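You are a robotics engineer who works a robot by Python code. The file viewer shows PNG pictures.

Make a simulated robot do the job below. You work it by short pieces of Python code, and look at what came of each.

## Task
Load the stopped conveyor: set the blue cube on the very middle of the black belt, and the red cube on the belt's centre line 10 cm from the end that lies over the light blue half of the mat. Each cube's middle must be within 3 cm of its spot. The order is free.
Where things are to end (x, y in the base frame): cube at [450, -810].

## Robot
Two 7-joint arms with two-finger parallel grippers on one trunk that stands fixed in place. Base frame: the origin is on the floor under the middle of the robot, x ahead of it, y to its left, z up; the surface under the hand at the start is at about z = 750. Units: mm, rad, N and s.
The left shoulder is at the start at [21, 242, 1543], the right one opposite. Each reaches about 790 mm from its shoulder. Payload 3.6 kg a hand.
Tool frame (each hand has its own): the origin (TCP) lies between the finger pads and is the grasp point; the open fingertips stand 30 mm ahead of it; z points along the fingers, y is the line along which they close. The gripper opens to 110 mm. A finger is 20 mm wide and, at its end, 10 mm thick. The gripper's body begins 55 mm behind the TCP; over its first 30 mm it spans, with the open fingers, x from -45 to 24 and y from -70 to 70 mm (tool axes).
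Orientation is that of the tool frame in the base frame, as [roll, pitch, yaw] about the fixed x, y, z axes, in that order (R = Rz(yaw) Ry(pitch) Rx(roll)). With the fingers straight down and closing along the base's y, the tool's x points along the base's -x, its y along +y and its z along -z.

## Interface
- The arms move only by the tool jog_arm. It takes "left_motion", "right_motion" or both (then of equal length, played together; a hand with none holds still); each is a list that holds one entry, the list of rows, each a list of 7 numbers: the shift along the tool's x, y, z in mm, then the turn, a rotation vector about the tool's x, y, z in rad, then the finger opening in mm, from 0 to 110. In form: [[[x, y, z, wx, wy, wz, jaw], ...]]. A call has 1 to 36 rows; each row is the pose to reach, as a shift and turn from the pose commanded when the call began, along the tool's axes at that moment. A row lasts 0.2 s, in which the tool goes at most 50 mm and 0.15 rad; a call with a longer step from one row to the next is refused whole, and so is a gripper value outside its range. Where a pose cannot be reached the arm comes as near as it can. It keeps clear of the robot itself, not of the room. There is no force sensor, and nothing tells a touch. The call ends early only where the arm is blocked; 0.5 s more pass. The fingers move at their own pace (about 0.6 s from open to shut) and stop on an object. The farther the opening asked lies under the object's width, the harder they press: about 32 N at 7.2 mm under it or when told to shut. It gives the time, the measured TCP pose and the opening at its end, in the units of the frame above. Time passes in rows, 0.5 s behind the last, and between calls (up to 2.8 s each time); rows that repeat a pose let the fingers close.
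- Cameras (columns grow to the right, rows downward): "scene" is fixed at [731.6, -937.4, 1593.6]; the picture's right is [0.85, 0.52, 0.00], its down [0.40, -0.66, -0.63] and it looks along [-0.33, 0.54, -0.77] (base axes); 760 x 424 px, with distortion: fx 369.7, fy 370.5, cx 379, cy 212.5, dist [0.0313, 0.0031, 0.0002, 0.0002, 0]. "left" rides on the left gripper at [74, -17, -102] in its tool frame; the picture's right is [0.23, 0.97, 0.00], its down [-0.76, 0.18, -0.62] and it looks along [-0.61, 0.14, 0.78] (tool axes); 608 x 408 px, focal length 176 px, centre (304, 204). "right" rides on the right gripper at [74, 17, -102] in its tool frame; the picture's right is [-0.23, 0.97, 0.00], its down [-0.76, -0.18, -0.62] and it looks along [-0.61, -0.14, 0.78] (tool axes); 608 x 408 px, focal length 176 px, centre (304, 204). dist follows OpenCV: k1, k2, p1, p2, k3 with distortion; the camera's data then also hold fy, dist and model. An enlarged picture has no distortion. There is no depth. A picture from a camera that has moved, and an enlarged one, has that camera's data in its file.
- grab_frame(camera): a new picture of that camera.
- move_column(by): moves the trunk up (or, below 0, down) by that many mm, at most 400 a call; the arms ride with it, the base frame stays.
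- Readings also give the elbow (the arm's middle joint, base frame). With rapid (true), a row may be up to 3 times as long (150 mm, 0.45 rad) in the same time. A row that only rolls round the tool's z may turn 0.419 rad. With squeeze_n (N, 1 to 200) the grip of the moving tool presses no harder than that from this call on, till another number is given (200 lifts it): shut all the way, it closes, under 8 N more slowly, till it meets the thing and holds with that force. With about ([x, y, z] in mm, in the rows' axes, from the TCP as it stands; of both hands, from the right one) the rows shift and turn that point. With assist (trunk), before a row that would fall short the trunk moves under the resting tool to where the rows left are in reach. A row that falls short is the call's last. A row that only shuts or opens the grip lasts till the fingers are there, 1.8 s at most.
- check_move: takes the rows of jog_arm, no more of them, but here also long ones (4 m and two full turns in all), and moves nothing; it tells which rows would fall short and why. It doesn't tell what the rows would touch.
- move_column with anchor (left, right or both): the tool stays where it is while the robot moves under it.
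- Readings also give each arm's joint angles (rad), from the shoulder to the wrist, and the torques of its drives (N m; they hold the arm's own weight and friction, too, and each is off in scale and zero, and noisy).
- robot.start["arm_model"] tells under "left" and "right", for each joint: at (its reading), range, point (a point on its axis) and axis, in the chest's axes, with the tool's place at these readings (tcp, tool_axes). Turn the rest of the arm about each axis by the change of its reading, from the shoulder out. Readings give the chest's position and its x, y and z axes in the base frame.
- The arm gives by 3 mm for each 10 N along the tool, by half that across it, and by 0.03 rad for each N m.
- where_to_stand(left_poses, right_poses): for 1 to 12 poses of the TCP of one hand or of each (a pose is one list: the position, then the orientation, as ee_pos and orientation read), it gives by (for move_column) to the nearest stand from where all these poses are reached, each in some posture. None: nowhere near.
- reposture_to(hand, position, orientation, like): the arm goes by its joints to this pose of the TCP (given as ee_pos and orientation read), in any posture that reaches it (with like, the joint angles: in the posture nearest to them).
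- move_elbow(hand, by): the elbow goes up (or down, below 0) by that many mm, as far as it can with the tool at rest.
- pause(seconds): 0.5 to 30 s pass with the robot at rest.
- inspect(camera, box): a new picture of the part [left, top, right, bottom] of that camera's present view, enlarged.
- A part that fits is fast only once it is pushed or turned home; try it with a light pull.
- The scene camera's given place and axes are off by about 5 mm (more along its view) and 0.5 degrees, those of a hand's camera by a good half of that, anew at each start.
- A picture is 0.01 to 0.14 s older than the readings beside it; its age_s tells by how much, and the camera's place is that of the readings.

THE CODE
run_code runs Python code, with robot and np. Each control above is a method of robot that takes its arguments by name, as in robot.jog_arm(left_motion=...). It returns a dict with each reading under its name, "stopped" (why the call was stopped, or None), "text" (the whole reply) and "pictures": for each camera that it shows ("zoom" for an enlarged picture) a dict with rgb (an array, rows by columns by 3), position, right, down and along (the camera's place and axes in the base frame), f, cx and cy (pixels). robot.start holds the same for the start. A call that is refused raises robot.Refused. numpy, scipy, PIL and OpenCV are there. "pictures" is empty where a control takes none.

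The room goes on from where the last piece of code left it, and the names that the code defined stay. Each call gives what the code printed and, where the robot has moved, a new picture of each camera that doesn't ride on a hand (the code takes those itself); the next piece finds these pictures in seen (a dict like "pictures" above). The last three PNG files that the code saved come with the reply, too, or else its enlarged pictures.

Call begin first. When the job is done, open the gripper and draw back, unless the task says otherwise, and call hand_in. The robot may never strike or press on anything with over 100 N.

Request:
begin()

```text
The code runs in /workdir/runs/start0.
t: 0.0
left_ee_pos: [286.1, -17.6, 1075.5]
left_orientation: [3.14, -0.001, -3.142]
left_width: 109.9
left_joint angles: [0.192, -0.056, -0.862, 1.59, 0.878, -2.187, 1.648]
left_joint torques: [7.5, -6.2, 0.65, 5.98, 0.02, 0.0, 0.03]
left_elbow: [99.8, 201.7, 1241.1]
right_ee_pos: [228.0, -341.8, 1055.0]
right_orientation: [-3.141, -0.001, -3.139]
right_width: 110.1
right_joint angles: [-0.003, 1.107, -0.815, 1.984, 1.114, -1.344, 1.187]
right_joint torques: [3.8, 8.38, 6.22, 3.18, 0.01, 0.12, -0.07]
right_elbow: [40.5, -509.3, 1382.0]
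trunk travel left (down, up): [-656.0, 107.0]
chest position: [0.7, 0.3, 1542.9]
chest axes: [[1.0, 0.0002, -0.0029], [-0.0002, 1.0, 0.0002], [0.0029, -0.0002, 1.0]]
at 0 s; pictures: scene
```

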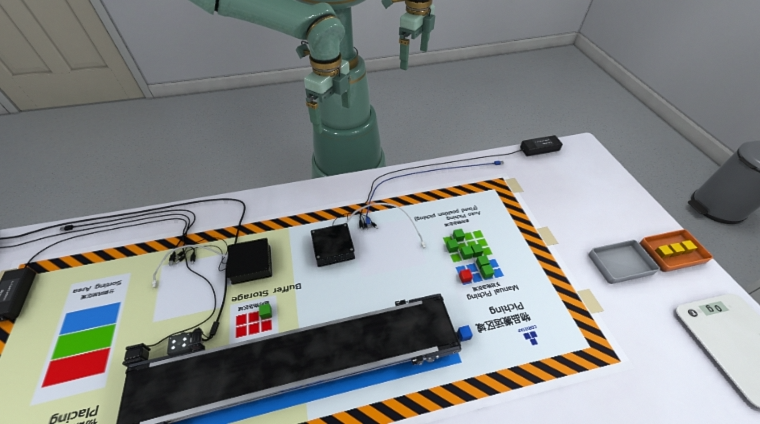

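```python
print(robot.start.keys())
print(robot.start['arm_model'])
from PIL import Image
def save(p,name): Image.fromarray(p['rgb']).save(name)
r=robot.inspect(camera='scene',box=[400,200,560,380])
print(r['text']); p=r['pictures']; print(p.keys()); save(p['zoom'],'z1.png')
print({k:v for k,v in p['zoom'].items() if k!='rgb'}, p['zoom']['rgb'].shape)
for c in ['left','right']:
    r=robot.grab_frame(camera=c); save(r['pictures'][c],c+'.png'); print(r['text'])
```

```text
dict_keys(['stopped', 'text', 't', 'left_ee_pos', 'left_orientation', 'left_width', 'left_joint angles', 'left_joint torques', 'left_elbow', 'right_ee_pos', 'right_orientation', 'right_width', 'right_joint angles', 'right_joint torques', 'right_elbow', 'trunk travel left (down, up)', 'chest position', 'chest axes', 'pictures', 'arm_model'])
{'left': {'at': [0.19146, -0.0555, -0.86272, 1.59069, 0.87755, -2.1869, 1.64811], 'range': [[-1.15192, 2.96706], [-0.40143, 2.56563], [-2.56563, 2.56563], [0.03491, 2.51327], [-2.86234, 2.86234], [-2.86234, 2.86234], [-3.00197, 3.00197]], 'point': [[19.7, 174.0, 0.2], [19.7, 242.0, 0.2], [37.5, 236.8, -91.5], [97.4, 202.5, -300.8], [161.0, 130.7, -312.2], [283.7, -17.6, -276.0], [283.9, -17.6, -331.0]], 'axis': [[0.0, -1.0, 0.0002], [0.9817, 0.0, 0.1904], [-0.1901, 0.0557, 0.9802], [-0.7526, -0.6493, -0.1091], [-0.6265, 0.7572, -0.1849], [-0.8648, 0.0666, 0.4977], [-0.0028, 0.0, 1.0]], 'slides': [False, False, False, False, False, False, False], 'tcp': [284.3, -17.6, -466.0], 'tool_axes': [[-1.0, -0.0004, -0.0028], [-0.0004, 1.0, 0.0], [0.0028, 0.0, -1.0]]}, 'right': {'at': [-0.00297, 1.10602, -0.81507, 1.98444, 1.11369, -1.34443, 1.18752], 'range': [[-1.15192, 2.96706], [-0.40143, 2.56563], [-2.56563, 2.56563], [0.03491, 2.51327], [-2.86234, 2.86234], [-2.86234, 2.86234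], [-3.00197, 3.00197]], 'point': [[19.7, -173.4, 0.3], [19.7, -241.4, 0.3], [19.6, -325.1, -41.6], [39.3, -510.8, -158.5], [105.0, -470.2, -216.6], [227.8, -341.4, -298.3], [227.9, -341.4, -353.3]], 'axis': [[0.0, -1.0, 0.0002], [-1.0, 0.0, 0.0027], [-0.0012, -0.894, -0.4481], [0.7294, -0.3073, 0.6112], [0.6269, 0.6579, -0.4173], [0.8051, -0.3226, -0.4977], [0.0028, -0.0008, -1.0]], 'slides': [False, False, False, False, False, False, False], 'tcp': [228.3, -341.6, -488.3], 'tool_axes': [[-1.0, -0.002, -0.0028], [-0.002, 1.0, -0.0008], [0.0028, -0.0008, -1.0]]}}
2.36 times; it has an f, cx and cy of its own
dict_keys(['zoom'])
{'position': array([ 731.6, -937.4, 1593.6]), 'right': array([0.8536, 0.5209, 0.    ]), 'down': array([ 0.4034, -0.6611, -0.6326]), 'along': array([-0.3295,  0.54  , -0.7745]), 'f': 873.2, 'cx': 143.2, 'cy': 29.4, 'age_s': 0.083} (422, 760, 3)
taken
taken
at 0 s; pictures: z1.png, left.png, right.png
```

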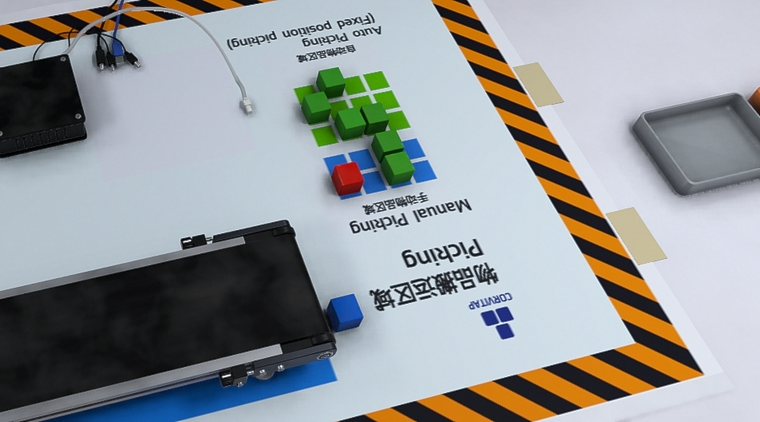

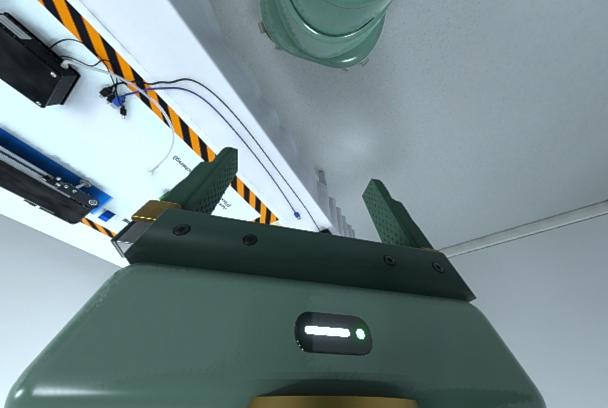

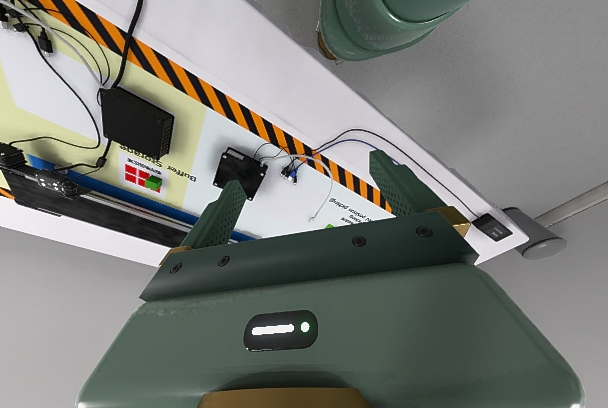

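```python
import cv2
from scipy.spatial.transform import Rotation as Rot
np.set_printoptions(precision=3,suppress=True)
def ray(p,u,v):
    if 'dist' in p and p['dist'] is not None:
        K=np.array([[p['f'],0,p['cx']],[0,p.get('fy',p['f']),p['cy']],[0,0,1.]])
        x,y=cv2.undistortPoints(np.array([[[u,v]]],float),K,np.array(p['dist'],float))[0,0]
    else:
        x=(u-p['cx'])/p['f']; y=(v-p['cy'])/p.get('fy',p['f'])
    d=np.array(p['along'])+x*np.array(p['right'])+y*np.array(p['down'])
    return np.array(p['position'],float),d/np.linalg.norm(d)
def onz(p,u,v,z):
    o,d=ray(p,u,v); return o+d*(z-o[2])/d[2]
def proj(p,X):
    d=np.array(X,float)-p['position']; z=d@p['along']
    x=d@p['right']/z; y=d@p['down']/z
    if p.get('dist') is not None:
        k1,k2,p1,p2,k3=p['dist']; r2=x*x+y*y; s=1+k1*r2+k2*r2**2+k3*r2**3
        x,y=x*s+2*p1*x*y+p2*(r2+2*x*x), y*s+p1*(r2+2*y*y)+2*p2*x*y
    return np.array([p['cx']+p['f']*x,p['cy']+p.get('fy',p['f'])*y])
def tri(rays):
    A=np.zeros((3,3));b=np.zeros(3)
    for o,d in rays:
        M=np.eye(3)-np.outer(d,d);A+=M;b+=M@o
    X=np.linalg.solve(A,b)
    return X,[float(np.linalg.norm(np.cross(X-o,d))) for o,d in rays]
S0=robot.start['pictures']['scene']
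print({k:v for k,v in S0.items() if k!='rgb'})
for n,(u,v),z in [('blue',(465,331),775),('red',(465,274),775),('beltR1',(441,295),800),('beltR2',(460,350),800),('beltL1',(126,370),800),('beltL2',(118,424),800)]:
    print(n,onz(S0,u,v,z))
Z=[]
for i,box in enumerate([[420,280,500,370],[90,320,230,424],[430,215,520,295]]):
    r=robot.inspect(camera='scene',box=box); Z.append(r['pictures']['zoom']); save(Z[-1],f'z{i}.png'); print(r['text'])
```

```text
{'position': array([ 731.6, -937.4, 1593.6]), 'right': array([0.854, 0.521, 0.   ]), 'down': array([ 0.403, -0.661, -0.633]), 'along': array([-0.33 ,  0.54 , -0.774]), 'f': 369.7, 'cx': 379.0, 'cy': 212.5, 'fy': 370.5, 'dist': array([0.031, 0.003, 0.   , 0.   , 0.   ]), 'model': 'radial', 'age_s': 0.083}
blue [ 728.558 -559.723  775.   ]
red [ 671.347 -424.007  775.   ]
beltR1 [ 647.343 -520.815  800.   ]
beltR2 [ 735.655 -614.884  800.   ]
beltL1 [  170.385 -1002.1     800.   ]
beltL2 [  243.655 -1068.454   800.   ]
4.73 times; it has an f, cx and cy of its own
4.10 times; it has an f, cx and cy of its own
5.29 times; it has an f, cx and cy of its own
at 0 s; pictures: z0.png, z1.png, z2.png
```

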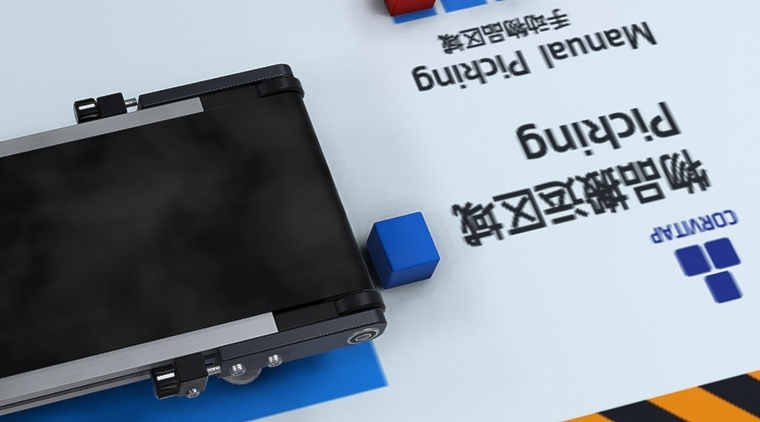

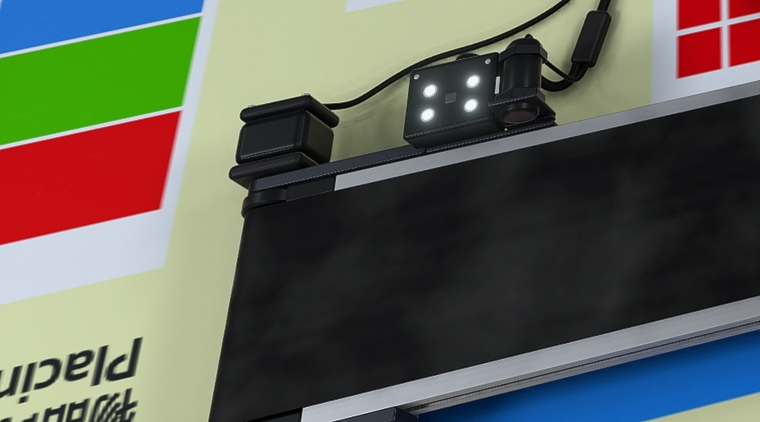

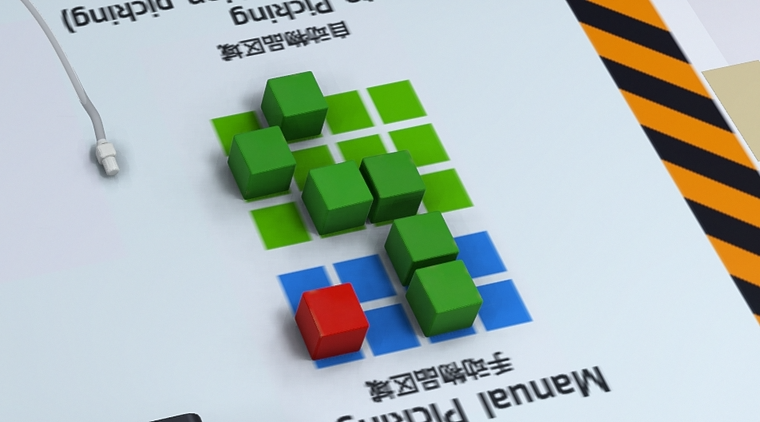

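```python
for n,(u,v),z in [('edge',(0,230),750),('edge',(300,181),750),('corner',(590,133),750)]:
    print(n,onz(S0,u,v,z))
for z in (750,762,775,785):
    print(z,'blue top',[onz(Z[0],u,v,z) for u,v in [(374,223),(421,211),(440,259),(392,271)]])
for z in (775,):
    print(z,'red top',[onz(Z[2],u,v,z) for u,v in [(302,291),(351,282),(369,325),(318,335)]])
print('blue bottom',[onz(Z[0],u,v,750) for u,v in [(366,241),(384,289),(431,277)]])
print('red bottom',[onz(Z[2],u,v,750) for u,v in [(295,318),(311,360),(360,351)]])
def ori(yaw,tilt=0):
    pass
for yaw in (0,-0.8,0.8,1.57,-1.57):
    o=[np.pi,0,np.pi+yaw]
    for n,P in [('blue',[728,-560,765]),('red',[671,-424,765]),('mid',[450,-810,815]),('rs',[620,-640,815])]:
        r=robot.where_to_stand(right_poses=[P+o]); print(yaw,n,r['text'])
```

```text
edge [-484.513 -944.621  750.   ]
edge [  92.713 -369.785  750.   ]
corner [818.965 345.815 750.   ]
750 blue top [array([ 712.657, -548.119,  750.   ]), array([ 730.205, -530.166,  750.   ]), array([ 747.7  , -548.085,  750.   ]), array([ 729.966, -565.898,  750.   ])]
762 blue top [array([ 712.926, -553.657,  762.   ]), array([ 730.224, -535.959,  762.   ]), array([ 747.471, -553.623,  762.   ]), array([ 729.989, -571.182,  762.   ])]
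775 blue top [array([ 713.218, -559.656,  775.   ]), array([ 730.246, -542.235,  775.   ]), array([ 747.222, -559.622,  775.   ]), array([ 730.015, -576.907,  775.   ])]
785 blue top [array([ 713.442, -564.27 ,  785.   ]), array([ 730.262, -547.062,  785.   ]), array([ 747.032, -564.237,  785.   ]), array([ 730.034, -581.311,  785.   ])]
775 red top [array([ 656.533, -420.466,  775.   ]), array([ 674.649, -403.602,  775.   ]), array([ 691.028, -421.015,  775.   ]), array([ 672.548, -438.543,  775.   ])]
blue bottom [array([ 712.997, -558.658,  750.   ]), array([ 730.187, -576.136,  750.   ]), array([ 747.388, -558.739,  750.   ])]
red bottom [array([ 657.41 , -420.466,  750.   ]), array([ 673.273, -437.666,  750.   ]), array([ 691.538, -420.828,  750.   ])]
0 blue by: None
0 red by: -600.0
0 mid by: None
0 rs by: None
-0.8 blue by: None
-0.8 red by: -600.0
-0.8 mid by: None
-0.8 rs by: None
0.8 blue by: None
0.8 red by: -600.0
0.8 mid by: None
0.8 rs by: None
1.57 blue by: None
1.57 red by: -600.0
1.57 mid by: None
1.57 rs by: None
-1.57 blue by: None
-1.57 red by: -600.0
-1.57 mid by: None
-1.57 rs by: None
at 0 s; pictures: scene
```

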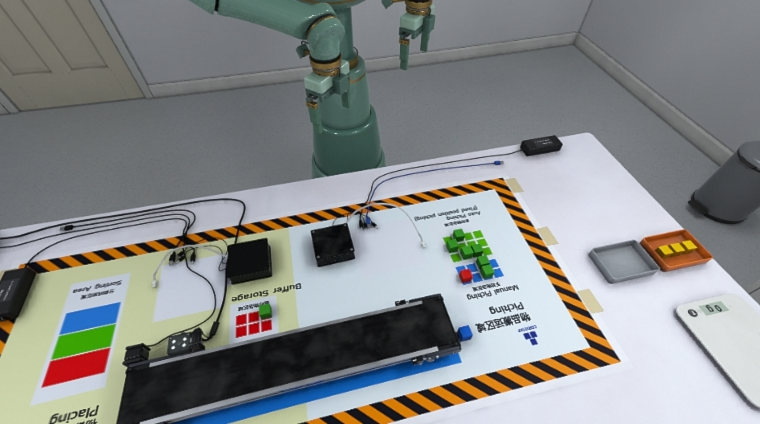

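```python
def Rtool(yaw,tilt=0,head=0):
    # yaw: rotation about z of base down pose; tilt: fingers point toward heading `head`
    R0=Rot.from_euler('z',yaw).as_matrix()@np.diag([-1.,1,-1])
    ax=np.array([np.sin(head),-np.cos(head),0])
    return Rot.from_rotvec(ax*tilt).as_matrix()@R0
def eul(R): return list(Rot.from_matrix(R).as_euler('xyz'))
d=np.deg2rad
print(Rtool(0,d(20),0))
import time
t0=time.time()
for n,P,heads in [('blue',[730,-560,775],(-45,-24,45)),('mid',[450,-810,830],(-45,)),('rs',[620,-640,830],(-45,))]:
  for head in heads:
    for yaw in (45,-135,-45):
        out=[]
        for tilt in (5,10,15,20,30,40):
            r=robot.where_to_stand(right_poses=[P+eul(Rtool(d(yaw),d(tilt),d(head)))]); out.append((tilt,r['text']))
        print(n,head,yaw,out)
print(time.time()-t0, r.keys())
```

```text
[[-0.94   0.     0.342]
 [ 0.     1.     0.   ]
 [-0.342  0.    -0.94 ]]
blue -45 45 [(5, 'by: None'), (10, 'by: None'), (15, 'by: None'), (20, 'by: None'), (30, 'by: -600.0'), (40, 'by: -600.0')]
blue -45 -135 [(5, 'by: None'), (10, 'by: None'), (15, 'by: None'), (20, 'by: None'), (30, 'by: -600.0'), (40, 'by: -600.0')]
blue -45 -45 [(5, 'by: None'), (10, 'by: None'), (15, 'by: None'), (20, 'by: None'), (30, 'by: -600.0'), (40, 'by: -600.0')]
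blue -24 45 [(5, 'by: None'), (10, 'by: None'), (15, 'by: None'), (20, 'by: None'), (30, 'by: -600.0'), (40, 'by: -600.0')]
blue -24 -135 [(5, 'by: None'), (10, 'by: None'), (15, 'by: None'), (20, 'by: None'), (30, 'by: -600.0'), (40, 'by: -600.0')]
blue -24 -45 [(5, 'by: None'), (10, 'by: None'), (15, 'by: None'), (20, 'by: None'), (30, 'by: -600.0'), (40, 'by: -600.0')]
blue 45 45 [(5, 'by: None'), (10, 'by: None'), (15, 'by: None'), (20, 'by: None'), (30, 'by: None'), (40, 'by: None')]
blue 45 -135 [(5, 'by: None'), (10, 'by: None'), (15, 'by: None'), (20, 'by: None'), (30, 'by: None'), (40, 'by: None')]
blue 45 -45 [(5, 'by: None'), (10, 'by: None'), (15, 'by: None'), (20, 'by: None'), (30, 'by: None'), (40, 'by: None')]
mid -45 45 [(5, 'by: None'), (10, 'by: None'), (15, 'by: None'), (20, 'by: None'), (30, 'by: -600.0'), (40, 'by: -600.0')]
mid -45 -135 [(5, 'by: None'), (10, 'by: None'), (15, 'by: None'), (20, 'by: None'), (30, 'by: -600.0'), (40, 'by: -600.0')]
mid -45 -45 [(5, 'by: None'), (10, 'by: None'), (15, 'by: None'), (20, 'by: None'), (30, 'by: -600.0'), (40, 'by: -600.0')]
rs -45 45 [(5, 'by: None'), (10, 'by: -600.0'), (15, 'by: -600.0'), (20, 'by: -600.0'), (30, 'by: -600.0'), (40, 'by: -600.0')]
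rs -45 -135 [(5, 'by: None'), (10, 'by: -600.0'), (15, 'by: -600.0'), (20, 'by: -600.0'), (30, 'by: -600.0'), (40, 'by: -600.0')]
rs -45 -45 [(5, 'by: None'), (10, 'by: -600.0'), (15, 'by: -600.0'), (20, 'by: -600.0'), (30, 'by: -600.0'), (40, 'by: -600.0')]
16.524701833724976 dict_keys(['stopped', 'text', 'by', 'pictures'])
at 0 s; pictures: scene
```

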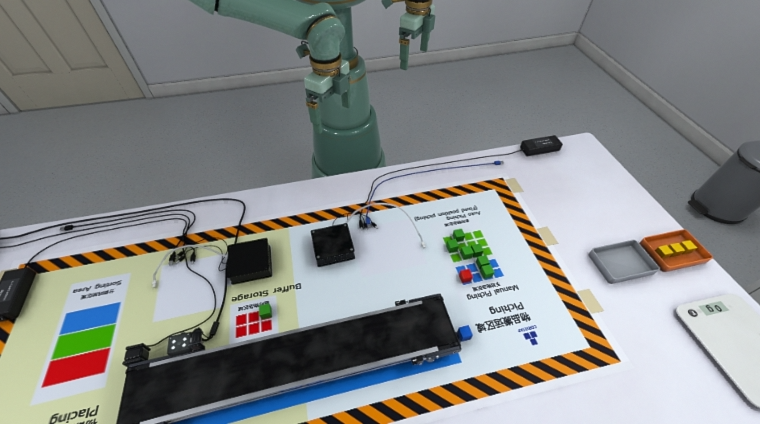

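```python
state=dict(robot.start)
def upd(r):
    for k,v in r.items():
        if k not in('pictures','text'): state[k]=v
    return r
def pose(h='right'):
    return np.array(state[h+'_ee_pos'],float),Rot.from_euler('xyz',state[h+'_orientation']).as_matrix()
jaw={'left':110,'right':110}
def rows_to(P,R=None,h='right',j=None,step=30,astep=0.1,n=None,frm=None):
    p0,R0=pose(h) if frm is None else frm
    if R is None: R=R0
    if j is None: j=jaw[h]
    dp=R0.T@(np.array(P,float)-p0); w=Rot.from_matrix(R0.T@R).as_rotvec()
    if n is None: n=max(1,int(np.ceil(max(np.linalg.norm(dp)/step,np.linalg.norm(w)/astep))))
    return [[float(x) for x in list(dp*k/n)+list(w*k/n)+[j]] for k in range(1,n+1)]
def chk(P,R=None,h='right',**k):
    r=robot.check_move(**{h+'_motion':[rows_to(P,R,h,**k)]}); return r['text']
def go(P,R=None,h='right',j=None,step=30,astep=0.1,verbose=True,**kw):
    rows=rows_to(P,R,h,j,step,astep)
    assert len(rows)<=36
    r=upd(robot.jog_arm(**{h+'_motion':[rows]},**kw))
    if j is not None: jaw[h]=j
    if verbose: show(r,h)
    return r
def show(r,h='right'):
    print('stopped:',r['stopped'],'| pos',r.get(h+'_ee_pos'),'ori',r.get(h+'_orientation'),'w',r.get(h+'_width'),'elbow',r.get(h+'_elbow'),'q',r.get(h+'_joint angles'),'chest',r.get('chest position'))
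print(chk([280,330,1100],h='left'))
print(chk([400,-430,1120],h='right'))
```

```text
every row is in reach
every row is in reach
at 0 s; pictures: scene
```

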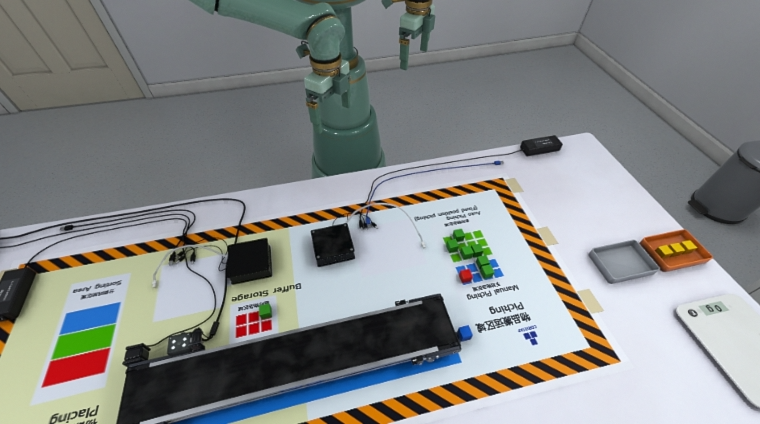

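```python
go([300,350,1100],h='left')
go([430,-430,1100],h='right')
r=upd(robot.move_column(by=-200,anchor='both')); print(r['text'])
```

```text
stopped: None | pos [297.8, 351.3, 1100.8] ori [3.14, -0.001, -3.142] w 109.9 elbow [25.7, 450.6, 1308.7] q [-0.094, 0.754, -0.243, 1.93, 1.319, -1.93, 1.042] chest [0.7, 0.3, 1543.1]
stopped: None | pos [432.3, -431.2, 1098.1] ori [3.138, -0.002, -3.138] w 110.1 elbow [155.8, -464.6, 1366.1] q [0.552, 0.855, -0.745, 1.265, 1.496, -1.618, 0.684] chest [1.2, 0.6, 1543.1]
t: 8.8
left_ee_pos: [298.6, 350.4, 1100.8]
left_orientation: [3.14, -0.001, -3.142]
left_width: 109.9
left_joint angles: [0.199, 1.241, -0.197, 2.344, 2.096, -2.215, 1.59]
left_joint torques: [6.3, 8.65, 5.16, 1.54, -0.05, -0.04, -0.01]
left_elbow: [78.8, 536.2, 1240.6]
right_ee_pos: [430.4, -432.0, 1099.6]
right_orientation: [3.142, 0.0, -3.139]
right_width: 110.1
right_joint angles: [0.843, 1.145, -0.728, 1.696, 2.026, -2.129, 1.134]
right_joint torques: [8.35, 6.5, 9.36, 1.23, -0.1, 0.17, -0.04]
right_elbow: [158.4, -516.1, 1253.2]
trunk travel left (down, up): [-456.0, 307.0]
chest position: [15.0, -0.6, 1343.2]
chest axes: [[0.999, 0.0, -0.0445], [0.0, 1.0, 0.0], [0.0445, 0.0, 0.999]]
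at 9 s; pictures: scene
```

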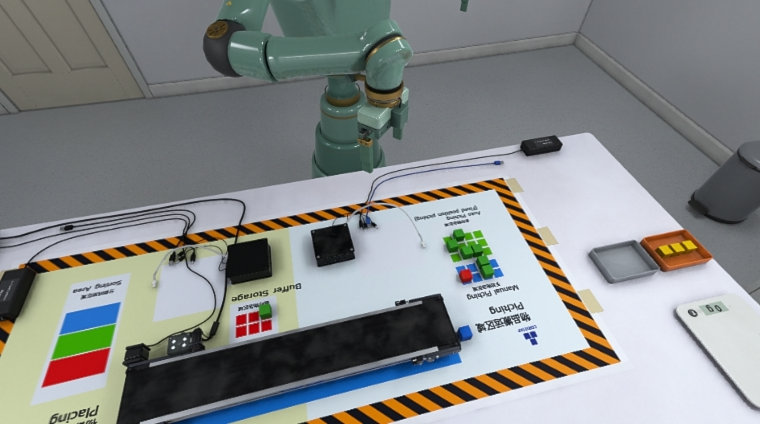

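```python
RA=Rtool(d(135),d(30),d(-45))
print(RA)
print(chk([560,-500,980],RA))
```

```text
[[ 0.612 -0.707  0.354]
 [-0.612 -0.707 -0.354]
 [ 0.5   -0.    -0.866]]
every row is in reach
at 9 s; pictures: scene
```

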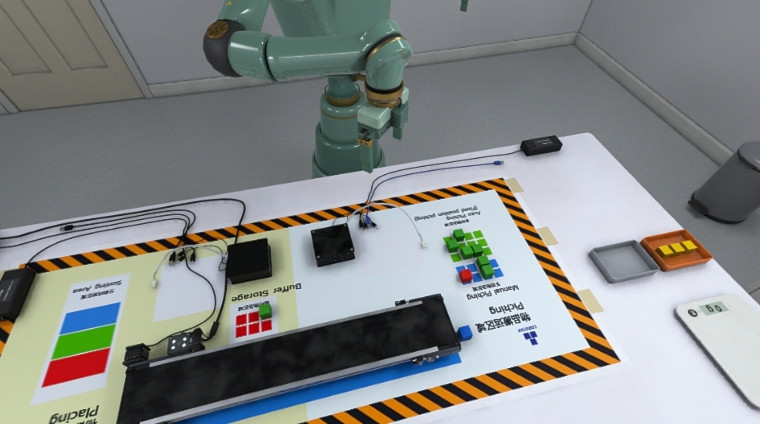

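```python
go([560,-500,980],RA)
r=upd(robot.move_column(by=-200,anchor='right')); print(r['text'])
def cam(name='h.png',c='right'):
    p=robot.grab_frame(camera=c)['pictures'][c]; save(p,name); return p
H1=cam()
```

```text
stopped: None | pos [560.2, -497.9, 978.6] ori [3.134, -0.525, -0.783] w 110.1 elbow [210.4, -461.2, 1197.5] q [0.845, 0.84, -0.897, 1.166, 1.019, -1.372, -1.644] chest [14.8, -0.7, 1343.2]
t: 17.6
left_ee_pos: [299.0, 351.3, 901.3]
left_orientation: [3.138, -0.001, -3.142]
left_width: 109.9
left_joint angles: [0.072, 1.888, -0.255, 2.512, 1.815, -1.292, 1.307]
left_joint torques: [6.05, 9.0, 4.36, 0.19, -0.07, 0.05, 0.0]
left_elbow: [128.7, 541.8, 1226.6]
right_ee_pos: [560.3, -498.7, 979.7]
right_orientation: [3.136, -0.526, -0.788]
right_width: 110.1
right_joint angles: [1.145, 1.115, -0.723, 1.667, 1.513, -2.021, -1.37]
right_joint torques: [9.57, 5.42, 9.17, 1.49, -0.53, 0.09, -0.07]
right_elbow: [229.5, -513.6, 1069.1]
trunk travel left (down, up): [-256.0, 507.0]
chest position: [69.1, -0.3, 1142.3]
chest axes: [[0.9818, 0.0, -0.1902], [0.0, 1.0, 0.0], [0.1902, 0.0, 0.9818]]
at 18 s; pictures: scene, h.png
```

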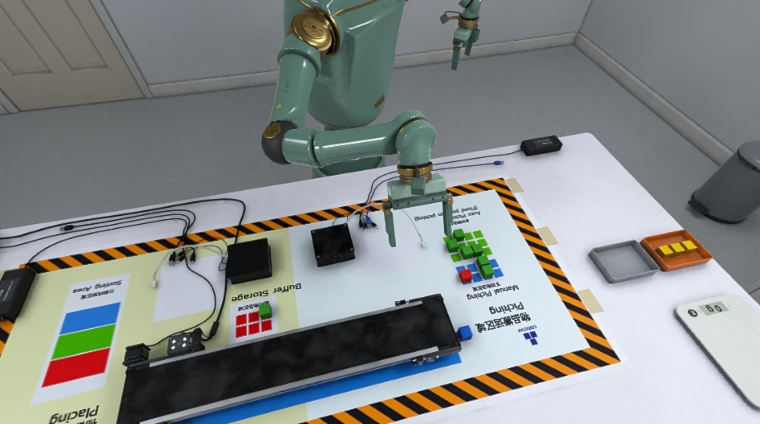

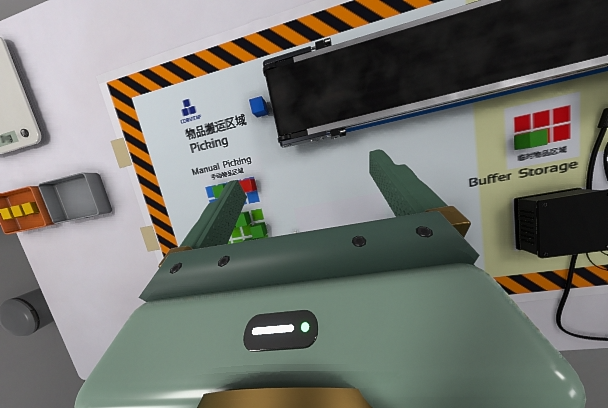

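```python
print(chk([630,-540,930],RA))
go([630,-540,930],RA)
r=upd(robot.move_column(by=-130,anchor='right')); print(r['text'])
H2=cam()
```

```text
every row is in reach
stopped: None | pos [630.1, -539.2, 930.6] ori [-3.138, -0.518, -0.784] w 110.1 elbow [277.6, -470.8, 1052.2] q [1.208, 0.902, -0.73, 1.192, 1.248, -1.735, -1.747] chest [69.2, -0.3, 1142.3]
t: 21.4
left_ee_pos: [313.6, 351.0, 738.1]
left_orientation: [-3.139, -0.16, -3.142]
left_width: 109.9
left_joint angles: [-0.023, 2.03, -0.234, 2.508, 1.778, -1.096, 1.258]
left_joint torques: [5.86, 7.87, 3.56, 0.68, 0.19, -0.12, 0.07]
left_elbow: [216.5, 523.3, 1119.3]
right_ee_pos: [631.0, -539.9, 931.8]
right_orientation: [-3.138, -0.524, -0.784]
right_width: 110.1
right_joint angles: [1.499, 1.038, -0.621, 1.449, 1.599, -2.225, -1.51]
right_joint torques: [9.81, 3.93, 8.24, 2.02, -0.41, 0.13, -0.07]
right_elbow: [309.2, -501.1, 957.1]
trunk travel left (down, up): [-126.0, 637.0]
chest position: [122.9, 0.5, 1013.3]
chest axes: [[0.9395, 0.0, -0.3425], [0.0, 1.0, 0.0], [0.3425, 0.0, 0.9395]]
the left hand was carried 14.0 mm aside
at 21 s; pictures: scene, h.png
```

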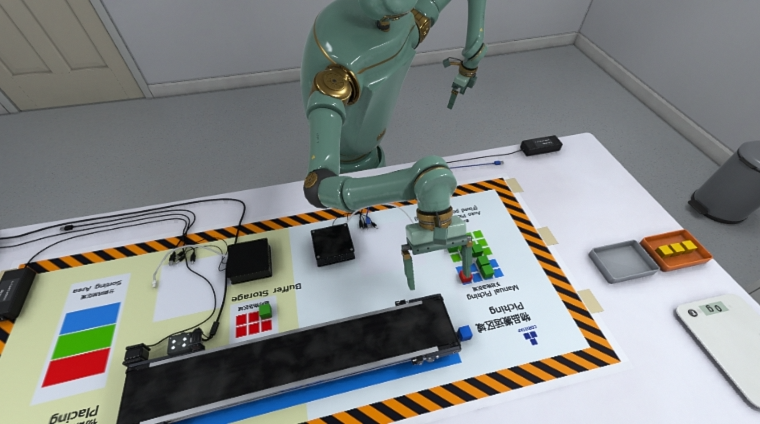

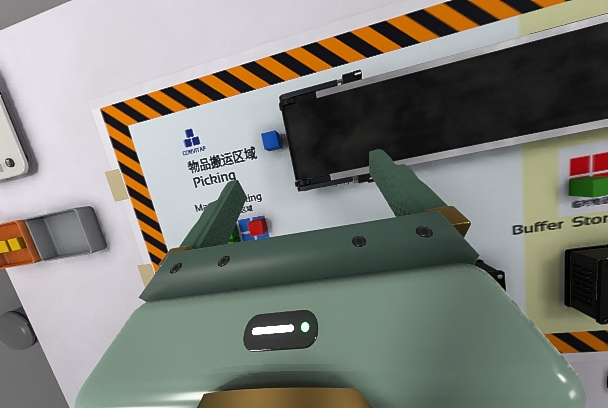

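```python
def zoom(box,name='z.png',c='right'):
    p=robot.inspect(camera=c,box=box)['pictures']['zoom']; save(p,name); return p
Za=zoom([245,70,380,200],'za.png')
Zb=zoom([245,110,320,170],'zb.png')
Zc=zoom([380,200,490,290],'zc.png','scene')
print(Za['position'])
```

```text
[ 626.5 -562.4 1055.9]
at 21 s; pictures: za.png, zb.png, zc.png
```

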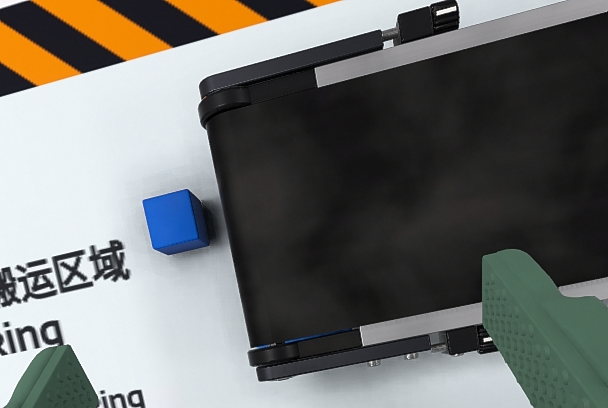

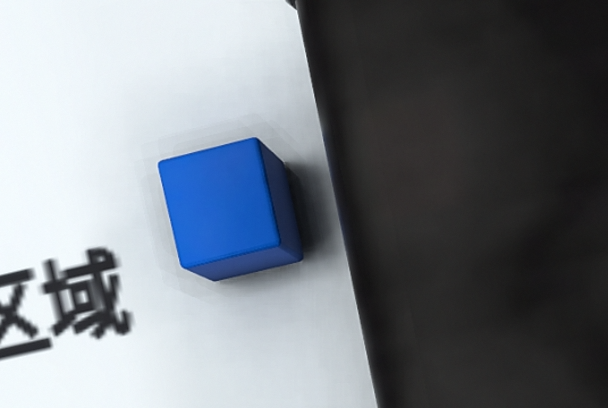

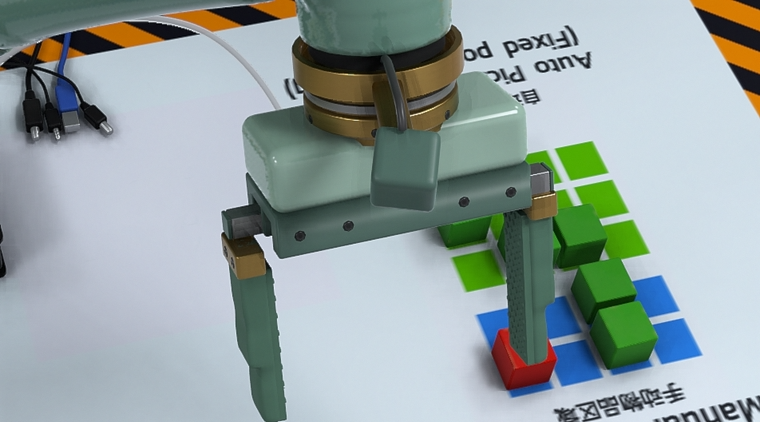

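```python
s2=np.sqrt(.5)
def uv(X): X=np.array(X); return np.array([(X[0]+X[1])*s2,(X[0]-X[1])*s2,X[2]])
def xy(u,v,z): return np.array([(u+v)*s2,(u-v)*s2,z])
# rail corners (silver), far side (+v) and near side
pairs={'rail+v inner':((272,312),(317,87)),'rail+v outer':((277,332),(314,67)),'rail-v inner':((204,111),(360,326)),'rail-v outer':((200,97),(363,346)),
'cube +u+v':((440,259),(142,200)),'cube -u+v':((392,271),(188,189)),'cube -u-v':((374,223),(198,238)),'cube +u-v':((421,211),(153,249))}
for k,(a,b) in pairs.items():
    X,e=tri([ray(Z[0],*a),ray(Za,*b)]); print(k,uv(X),np.round(e,1))
print('cube top z775',[uv(onz(Zb,u,v,775)) for u,v in [(158,162),(259,137),(281,245),(181,267)]])
print('cube bottom',[uv(onz(Zb,u,v,750)) for u,v in [(215,281),(303,261),(285,166)]])
for z in (780,790,800):
    print(z,'belt edge hand',[uv(onz(Zb,u,v,z)) for u,v in [(300,30),(335,190),(377,400)]], 'scene',[uv(onz(Z[0],u,v,z)) for u,v in [(308,115),(343,200),(371,280)]])
print(uv(Za['position']),uv(S0['position']))
```

```text
rail+v inner [ 37.979 939.991 810.549] [0.2 0.2]
rail+v outer [ 37.668 948.425 808.812] [0.1 0.1]
rail-v inner [ 37.589 841.383 812.678] [0.3 0.3]
rail-v outer [ 38.07  832.887 810.758] [0.7 0.7]
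cube +u+v [132.149 924.064 774.878] [0.5 0.5]
cube -u+v [107.884 923.999 774.662] [0.5 0.5]
cube -u-v [108.009 900.039 775.058] [0.5 0.5]
cube +u-v [132.24  899.784 774.92 ] [0.7 0.7]
cube top z775 [array([131.388, 923.739, 775.   ]), array([106.795, 923.764, 775.   ]), array([106.94 , 899.497, 775.   ]), array([131.443, 899.766, 775.   ])]
cube bottom [array([131.157, 899.789, 750.   ]), array([107.726, 899.74 , 750.   ]), array([107.3  , 922.997, 750.   ])]
780 belt edge hand [array([ 91.713, 942.052, 780.   ]), array([ 91.136, 907.396, 780.   ]), array([ 91.246, 860.205, 780.   ])] scene [array([ 95.402, 841.664, 780.   ]), array([ 96.663, 887.448, 780.   ]), array([ 95.522, 927.396, 780.   ])]
790 belt edge hand [array([ 90.032, 938.378, 790.   ]), array([ 89.476, 904.978, 790.   ]), array([ 89.582, 859.497, 790.   ])] scene [array([ 92.441, 845.824, 790.   ]), array([ 93.687, 891.046, 790.   ]), array([ 92.56 , 930.502, 790.   ])]
800 belt edge hand [array([ 88.351, 934.704, 800.   ]), array([ 87.815, 902.559, 800.   ]), array([ 87.918, 858.789, 800.   ])] scene [array([ 89.48 , 849.985, 800.   ]), array([ 90.71 , 894.644, 800.   ]), array([ 89.597, 933.609, 800.   ])]
[  45.326  840.679 1055.9  ] [-145.523 1180.161 1593.6  ]
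at 21 s; pictures: none, as the robot has not moved
```

```python
go([660,-560,900],RA)
r=upd(robot.move_column(by=-70,anchor='right')); print(r['text'])
```

```text
stopped: None | pos [659.5, -558.9, 898.5] ori [-3.14, -0.521, -0.782] w 110.1 elbow [327.6, -490.2, 947.0] q [1.484, 0.962, -0.618, 1.269, 1.419, -2.046, -1.702] chest [123.1, 0.5, 1013.2]
t: 24.1
left_ee_pos: [319.6, 352.6, 649.9]
left_orientation: [-3.137, -0.259, 3.141]
left_width: 109.9
left_joint angles: [-0.11, 2.222, -0.248, 2.506, 1.735, -0.841, 1.199]
left_joint torques: [6.61, 6.52, 2.42, 1.02, 0.13, -0.09, 0.04]
left_elbow: [295.1, 493.1, 1074.4]
right_ee_pos: [659.8, -559.4, 898.5]
right_orientation: [-3.14, -0.522, -0.783]
right_width: 110.1
right_joint angles: [1.693, 1.016, -0.579, 1.363, 1.63, -2.332, -1.552]
right_joint torques: [10.48, 3.19, 6.97, 2.07, -0.32, 0.13, -0.02]
right_elbow: [351.8, -499.1, 902.7]
trunk travel left (down, up): [-56.0, 707.0]
chest position: [158.3, -0.3, 943.5]
chest axes: [[0.8997, 0.0, -0.4365], [0.0, 1.0, 0.0001], [0.4365, -0.0001, 0.8997]]
at 24 s; pictures: scene
```

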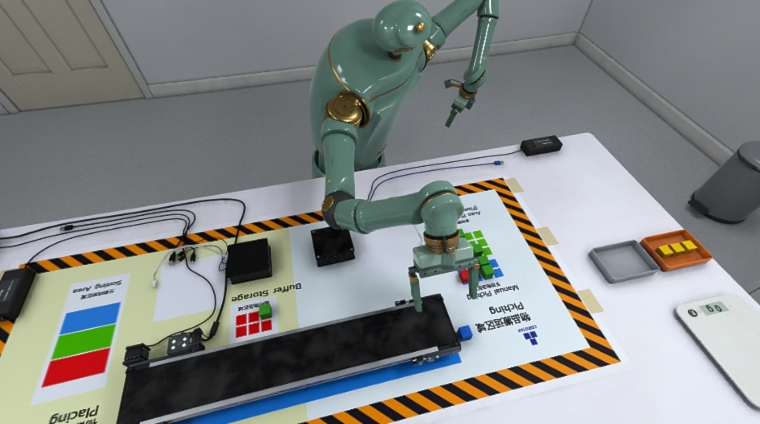

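```python
def Rt(t,flip=False): return Rtool(d(-45 if flip else 135),d(t),d(-45))
def tcp_from_tip(tip,R): return np.array(tip)-30*R[:,2]
for t in (10,15,18,20,22,25):
    R=Rt(t)
    print(t,'blue',chk(tcp_from_tip(xy(119.5,912,759),R),R))
for t in (10,15,18,20,22,25):
    R=Rt(t)
    print(t,'mid',chk(tcp_from_tip(xy(-254,891,819),R),R))
```

```text
10 blue every row is in reach
15 blue every row is in reach
18 blue every row is in reach
20 blue every row is in reach
22 blue every row is in reach
25 blue every row is in reach
10 mid every row is in reach
15 mid every row is in reach
18 mid every row is in reach
20 mid every row is in reach
22 mid every row is in reach
25 mid every row is in reach
at 24 s; pictures: scene
```

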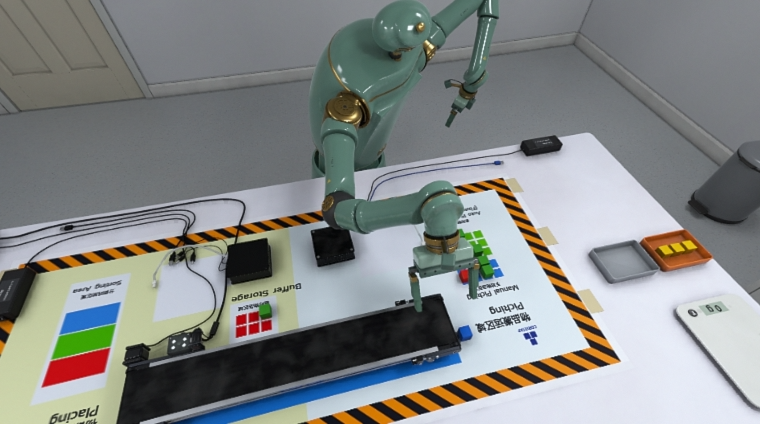

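```python
for t in (0,3,5,7):
    R=Rt(t)
    print(t,'blue',chk(tcp_from_tip(xy(119.5,912,759),R),R))
    print(t,'mid',chk(tcp_from_tip(xy(-254,891,819),R),R))
```

```text
0 blue right hand would fall short: row 5, 6 (row 5: the arm is stretched; short by 11.0 mm and 0.052 rad; no clear posture reaches the last pose from here; it does with the tool turned by [0.0, -0.524, 0.0] rad about the base axes; with assist the robot looks for a place from which the rows are in reach)
0 mid right hand would fall short: row 11, 12 (row 11: the arm is stretched; short by 26.0 mm and 0.052 rad; no clear posture reaches the last pose from here; it does with the tool turned by [-0.367, -0.367, 0.0] rad about the base axes; with assist the robot looks for a place from which the rows are in reach)
3 blue right hand would fall short: row 5 (row 5: the arm is stretched; short by 26.0 mm and 0.087 rad; no clear posture reaches the last pose from here; it does with the tool turned by [0.0, -0.524, 0.017] rad about the base axes; with assist the robot looks for a place from which the rows are in reach)
3 mid right hand would fall short: row 10, 11 (row 10: the arm is stretched; short by 10.0 mm and 0.017 rad; no clear posture reaches the last pose from here; it does with the tool turned by [-0.367, -0.367, 0.0] rad about the base axes; with assist the robot looks for a place from which the rows are in reach)
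5 blue right hand would fall short: row 5 (row 5: the arm is stretched; short by 19.0 mm and 0.07 rad; no clear posture reaches the last pose from here; it does with the tool turned by [0.0, -0.524, 0.035] rad about the base axes; with assist the robot looks for a place from which the rows are in reach)
5 mid right hand would fall short: row 11 (row 11: the arm is stretched; short by 28.0 mm and 0.035 rad; no clear posture reaches the last pose from here; it does with the tool turned by [-0.367, -0.367, 0.0] rad about the base axes; with assist the robot looks for a place from which the rows are in reach)
7 blue right hand would fall short: row 5 (row 5: the arm is stretched; short by 12.0 mm and 0.035 rad; the last pose is in reach with the trunk moved by -50.0 mm; with assist the robot looks for a place from which the rows are in reach)
7 mid right hand would fall short: row 11 (row 11: the arm is stretched; short by 16.0 mm and 0.017 rad; no clear posture reaches the last pose from here; it does with the tool turned by [-0.367, -0.367, 0.0] rad about the base axes; with assist the robot looks for a place from which the rows are in reach)
at 24 s; pictures: scene
```

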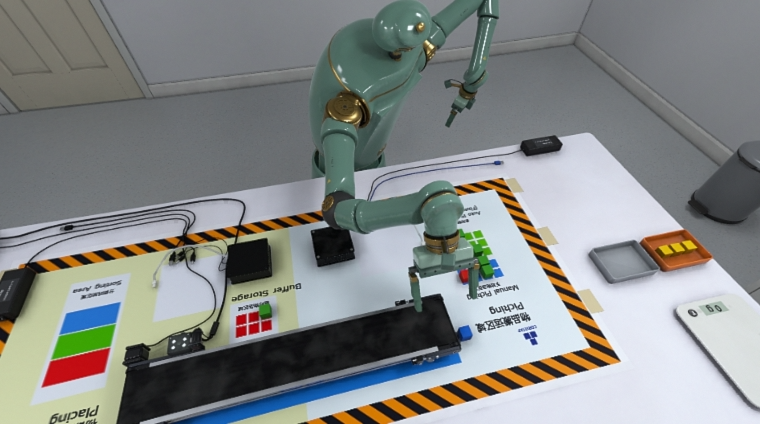

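```python
r=upd(robot.move_elbow(hand='right',by=80)); show(r)
r=upd(robot.move_column(by=-50,anchor='right')); print(r['text'])
def Rpick(a,b):
    # closing along v; tool x toward -u ; fingers point toward +u by a, toward +v by b
    R=Rtool(d(45),d(a),d(45))
    return Rot.from_rotvec(np.array([np.sin(d(-45)),-np.cos(d(-45)),0])*d(b)).as_matrix()@R
RP=Rpick(14,5); print(RP, uv(RP[:,0]),uv(RP[:,1]),uv(RP[:,2]))
for z in (860,820,760):
    print(z,chk(tcp_from_tip(xy(121,912,z),RP),RP))
```

```text
stopped: None | pos [659.4, -559.7, 899.0] ori [-3.14, -0.522, -0.783] w 110.1 elbow [318.0, -519.4, 974.5] q [2.251, 1.171, -1.484, 1.361, 1.787, -1.911, -1.613] chest [157.0, -0.2, 944.8]
t: 27.2
left_ee_pos: [321.5, 352.4, 589.3]
left_orientation: [-3.136, -0.33, 3.138]
left_width: 109.9
left_joint angles: [-0.147, 2.337, -0.272, 2.506, 1.707, -0.686, 1.164]
left_joint torques: [7.06, 5.59, 1.9, 1.15, 0.08, -0.14, 0.08]
left_elbow: [354.9, 470.5, 1032.0]
right_ee_pos: [658.8, -559.7, 898.7]
right_orientation: [-3.136, -0.524, -0.782]
right_width: 110.1
right_joint angles: [2.478, 1.19, -1.496, 1.388, 1.915, -2.094, -1.553]
right_joint torques: [8.97, -4.57, 8.57, 0.27, -0.4, 0.15, -0.09]
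right_elbow: [330.4, -520.8, 938.1]
trunk travel left (down, up): [-6.0, 757.0]
chest position: [182.1, -0.5, 895.7]
chest axes: [[0.8625, 0.0, -0.5061], [0.0, 1.0, 0.0], [0.5061, 0.0, 0.8625]]
[[-0.671 -0.704  0.231]
 [-0.701  0.704  0.111]
 [-0.241 -0.087 -0.967]] [-0.97   0.021 -0.241] [-0.    -0.996 -0.087] [ 0.242  0.085 -0.967]
860 right hand would fall short: row 14, 15, 16, 17 (row 14: the arm is stretched; short by 3.0 mm and 0.052 rad; no clear posture reaches the last pose from here; it does with the tool turned by [-0.349, -0.367, -0.122] rad about the base axes; with assist the robot looks for a place from which the rows are in reach)
820 right hand would fall short: row 17 (row 17: the arm is stretched; short by 7.0 mm and 0.105 rad; no clear posture reaches the last pose from here; it does with the tool turned by [-0.175, -0.175, -0.07] rad about the base axes; with assist the robot looks for a place from which the rows are in reach)
760 every row is in reach
at 27 s; pictures: scene
```

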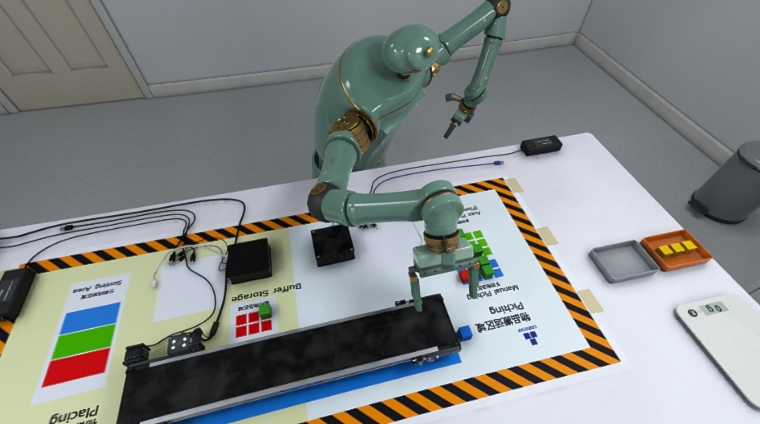

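```python
def shoulder():
    A=np.array(state['chest axes']); return np.array(state['chest position'])+np.array([19.7,-241.4,.3])@A
def wd(tip,R): return np.linalg.norm(np.array(tip)-220*R[:,2]-shoulder())
print(shoulder())
for a,b in [(14,5),(14,7),(16,6),(14,9)]:
    R=Rpick(a,b); print(a,b,[round(wd(xy(*w),R),1) for w in [(121,912,760),(119,905,785),(115,885,830),(110,860,860)]])
for t in (12,14,16,18):
  for head in (-45,-67):
    R=Rtool(d(head),d(t),d(head)); print(t,head,[round(wd(xy(*w),R),1) for w in [(-254.6,891,820),(-254.6,885,835),(-254.6,870,860),(-11,891,820)]])
```

```text
[ 199.243 -241.9    885.989]
14 5 [np.float64(596.0), np.float64(593.0), np.float64(583.5), np.float64(568.1)]
14 7 [np.float64(588.6), np.float64(585.7), np.float64(576.2), np.float64(560.9)]
16 6 [np.float64(591.1), np.float64(588.0), np.float64(578.4), np.float64(563.0)]
14 9 [np.float64(581.3), np.float64(578.4), np.float64(568.9), np.float64(553.7)]
12 -45 [np.float64(597.6), np.float64(596.2), np.float64(590.5), np.float64(554.1)]
12 -67 [np.float64(594.3), np.float64(592.9), np.float64(587.1), np.float64(558.2)]
14 -45 [np.float64(590.4), np.float64(589.1), np.float64(583.4), np.float64(546.5)]
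14 -67 [np.float64(586.7), np.float64(585.2), np.float64(579.4), np.float64(551.3)]
16 -45 [np.float64(583.4), np.float64(582.0), np.float64(576.4), np.float64(538.8)]
16 -67 [np.float64(579.0), np.float64(577.6), np.float64(571.8), np.float64(544.3)]
18 -45 [np.float64(576.3), np.float64(574.9), np.float64(569.3), np.float64(531.1)]
18 -67 [np.float64(571.3), np.float64(569.9), np.float64(564.1), np.float64(537.4)]
at 27 s; pictures: none, as the robot has not moved
```

```python
RP=Rpick(15,7)
def gotip(w,R,**k): return go(tcp_from_tip(xy(*w),R),R,**k)
def tipnow():
    p,R=pose(); return uv(p+30*R[:,2])
print(chk(tcp_from_tip(xy(112,865,860),RP),RP))
gotip((112,865,860),RP,j=60)
print(tipnow())
H3=cam()
Zs=zoom([410,270,510,370],'zs.png','scene')
```

```text
every row is in reach
stopped: None | pos [682.4, -535.1, 889.7] ori [-3.015, 0.256, -2.328] w 60.6 elbow [372.8, -489.7, 960.3] q [2.525, 1.019, -1.6, 0.909, 2.395, -2.115, -0.155] chest [182.4, -0.5, 895.6]
[111.796 864.476 860.91 ]
at 32 s; pictures: scene, h.png, zs.png
```

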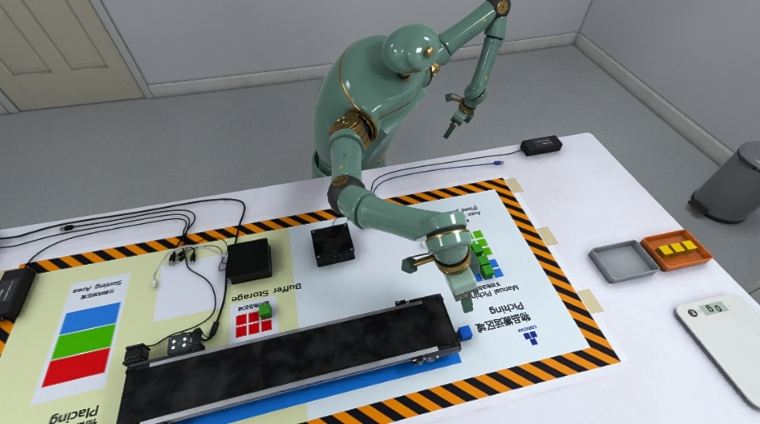

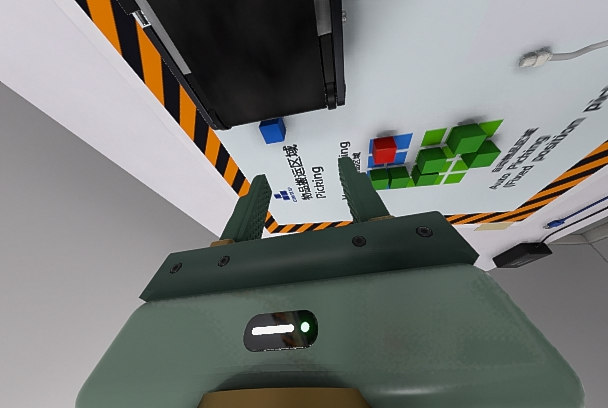

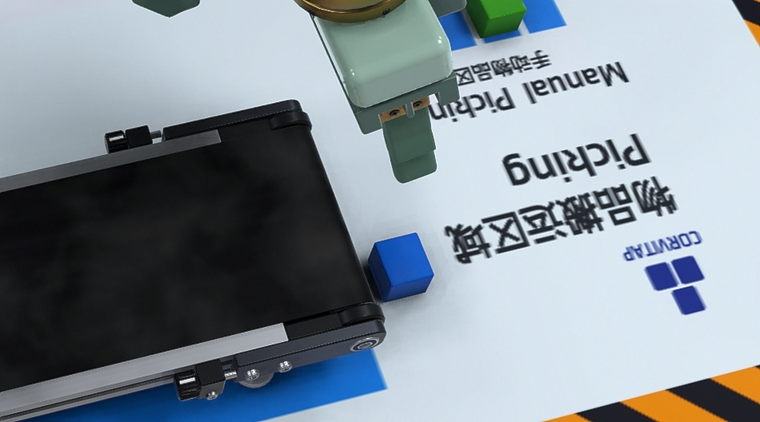

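```python
Zd=zoom([235,95,315,160],'zd.png')
Ze=zoom([355,115,475,200],'ze.png')
def draw(p,pts,name):
    im=p['rgb'].copy()
    for X in pts:
        q=proj(p,X); cv2.drawMarker(im,(int(round(q[0])),int(round(q[1]))),(255,255,0),cv2.MARKER_CROSS,8,1)
    Image.fromarray(im).save(name)
def cubepts(u,v,z): return [xy(u+a*12.5,v+b*12.5,z+c*12.5) for a in(-1,1) for b in(-1,1) for c in(-1,1)]
draw(Zd,cubepts(119.5,911.8,762.5),'zd.png')
draw(Ze,cubepts(178.7,774,762.5),'ze.png')
```

```text
at 32 s; pictures: zd.png, ze.png
```

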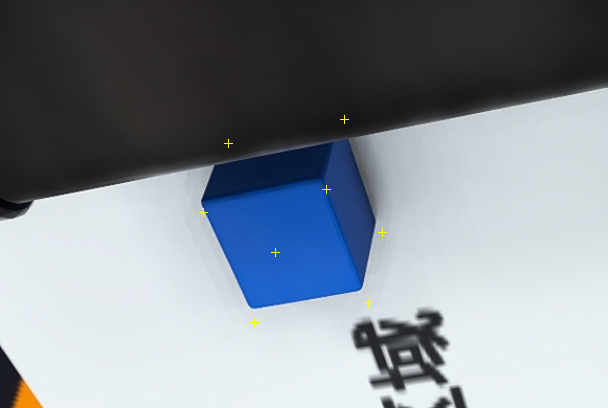

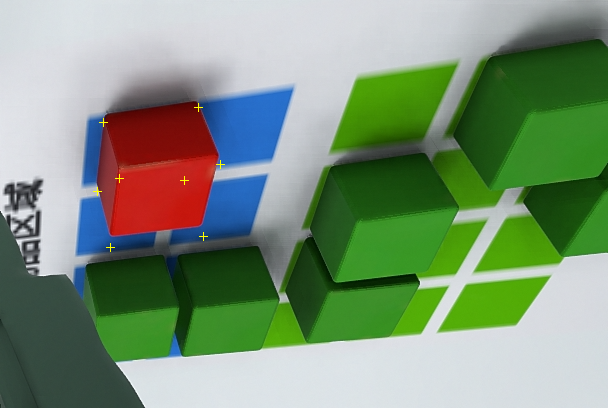

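```python
gotip((118,895,820),RP,j=50,step=15)
gotip((119,908,785),RP,step=10)
print(tipnow(), state['right_joint torques'])
H4=cam()
Zd=zoom([230,110,380,230],'zd.png')
Zs=zoom([410,280,510,380],'zs.png','scene')
```

```text
stopped: None | pos [710.4, -551.2, 847.6] ori [-3.017, 0.254, -2.328] w 50.0 elbow [399.5, -471.9, 950.2] q [2.368, 0.925, -1.543, 0.682, 2.293, -1.984, -0.37] chest [179.0, -0.2, 902.3]
stopped: None | pos [716.8, -563.1, 814.1] ori [-3.022, 0.267, -2.32] w 50.0 elbow [406.5, -466.5, 935.0] q [2.288, 0.904, -1.515, 0.599, 2.264, -1.904, -0.485] chest [179.0, -0.3, 902.3]
[116.665 908.318 785.37 ] [12.61, -1.9, 5.28, 1.24, 0.12, 0.42, 0.03]
at 34 s; pictures: scene, h.png, zd.png, zs.png
```

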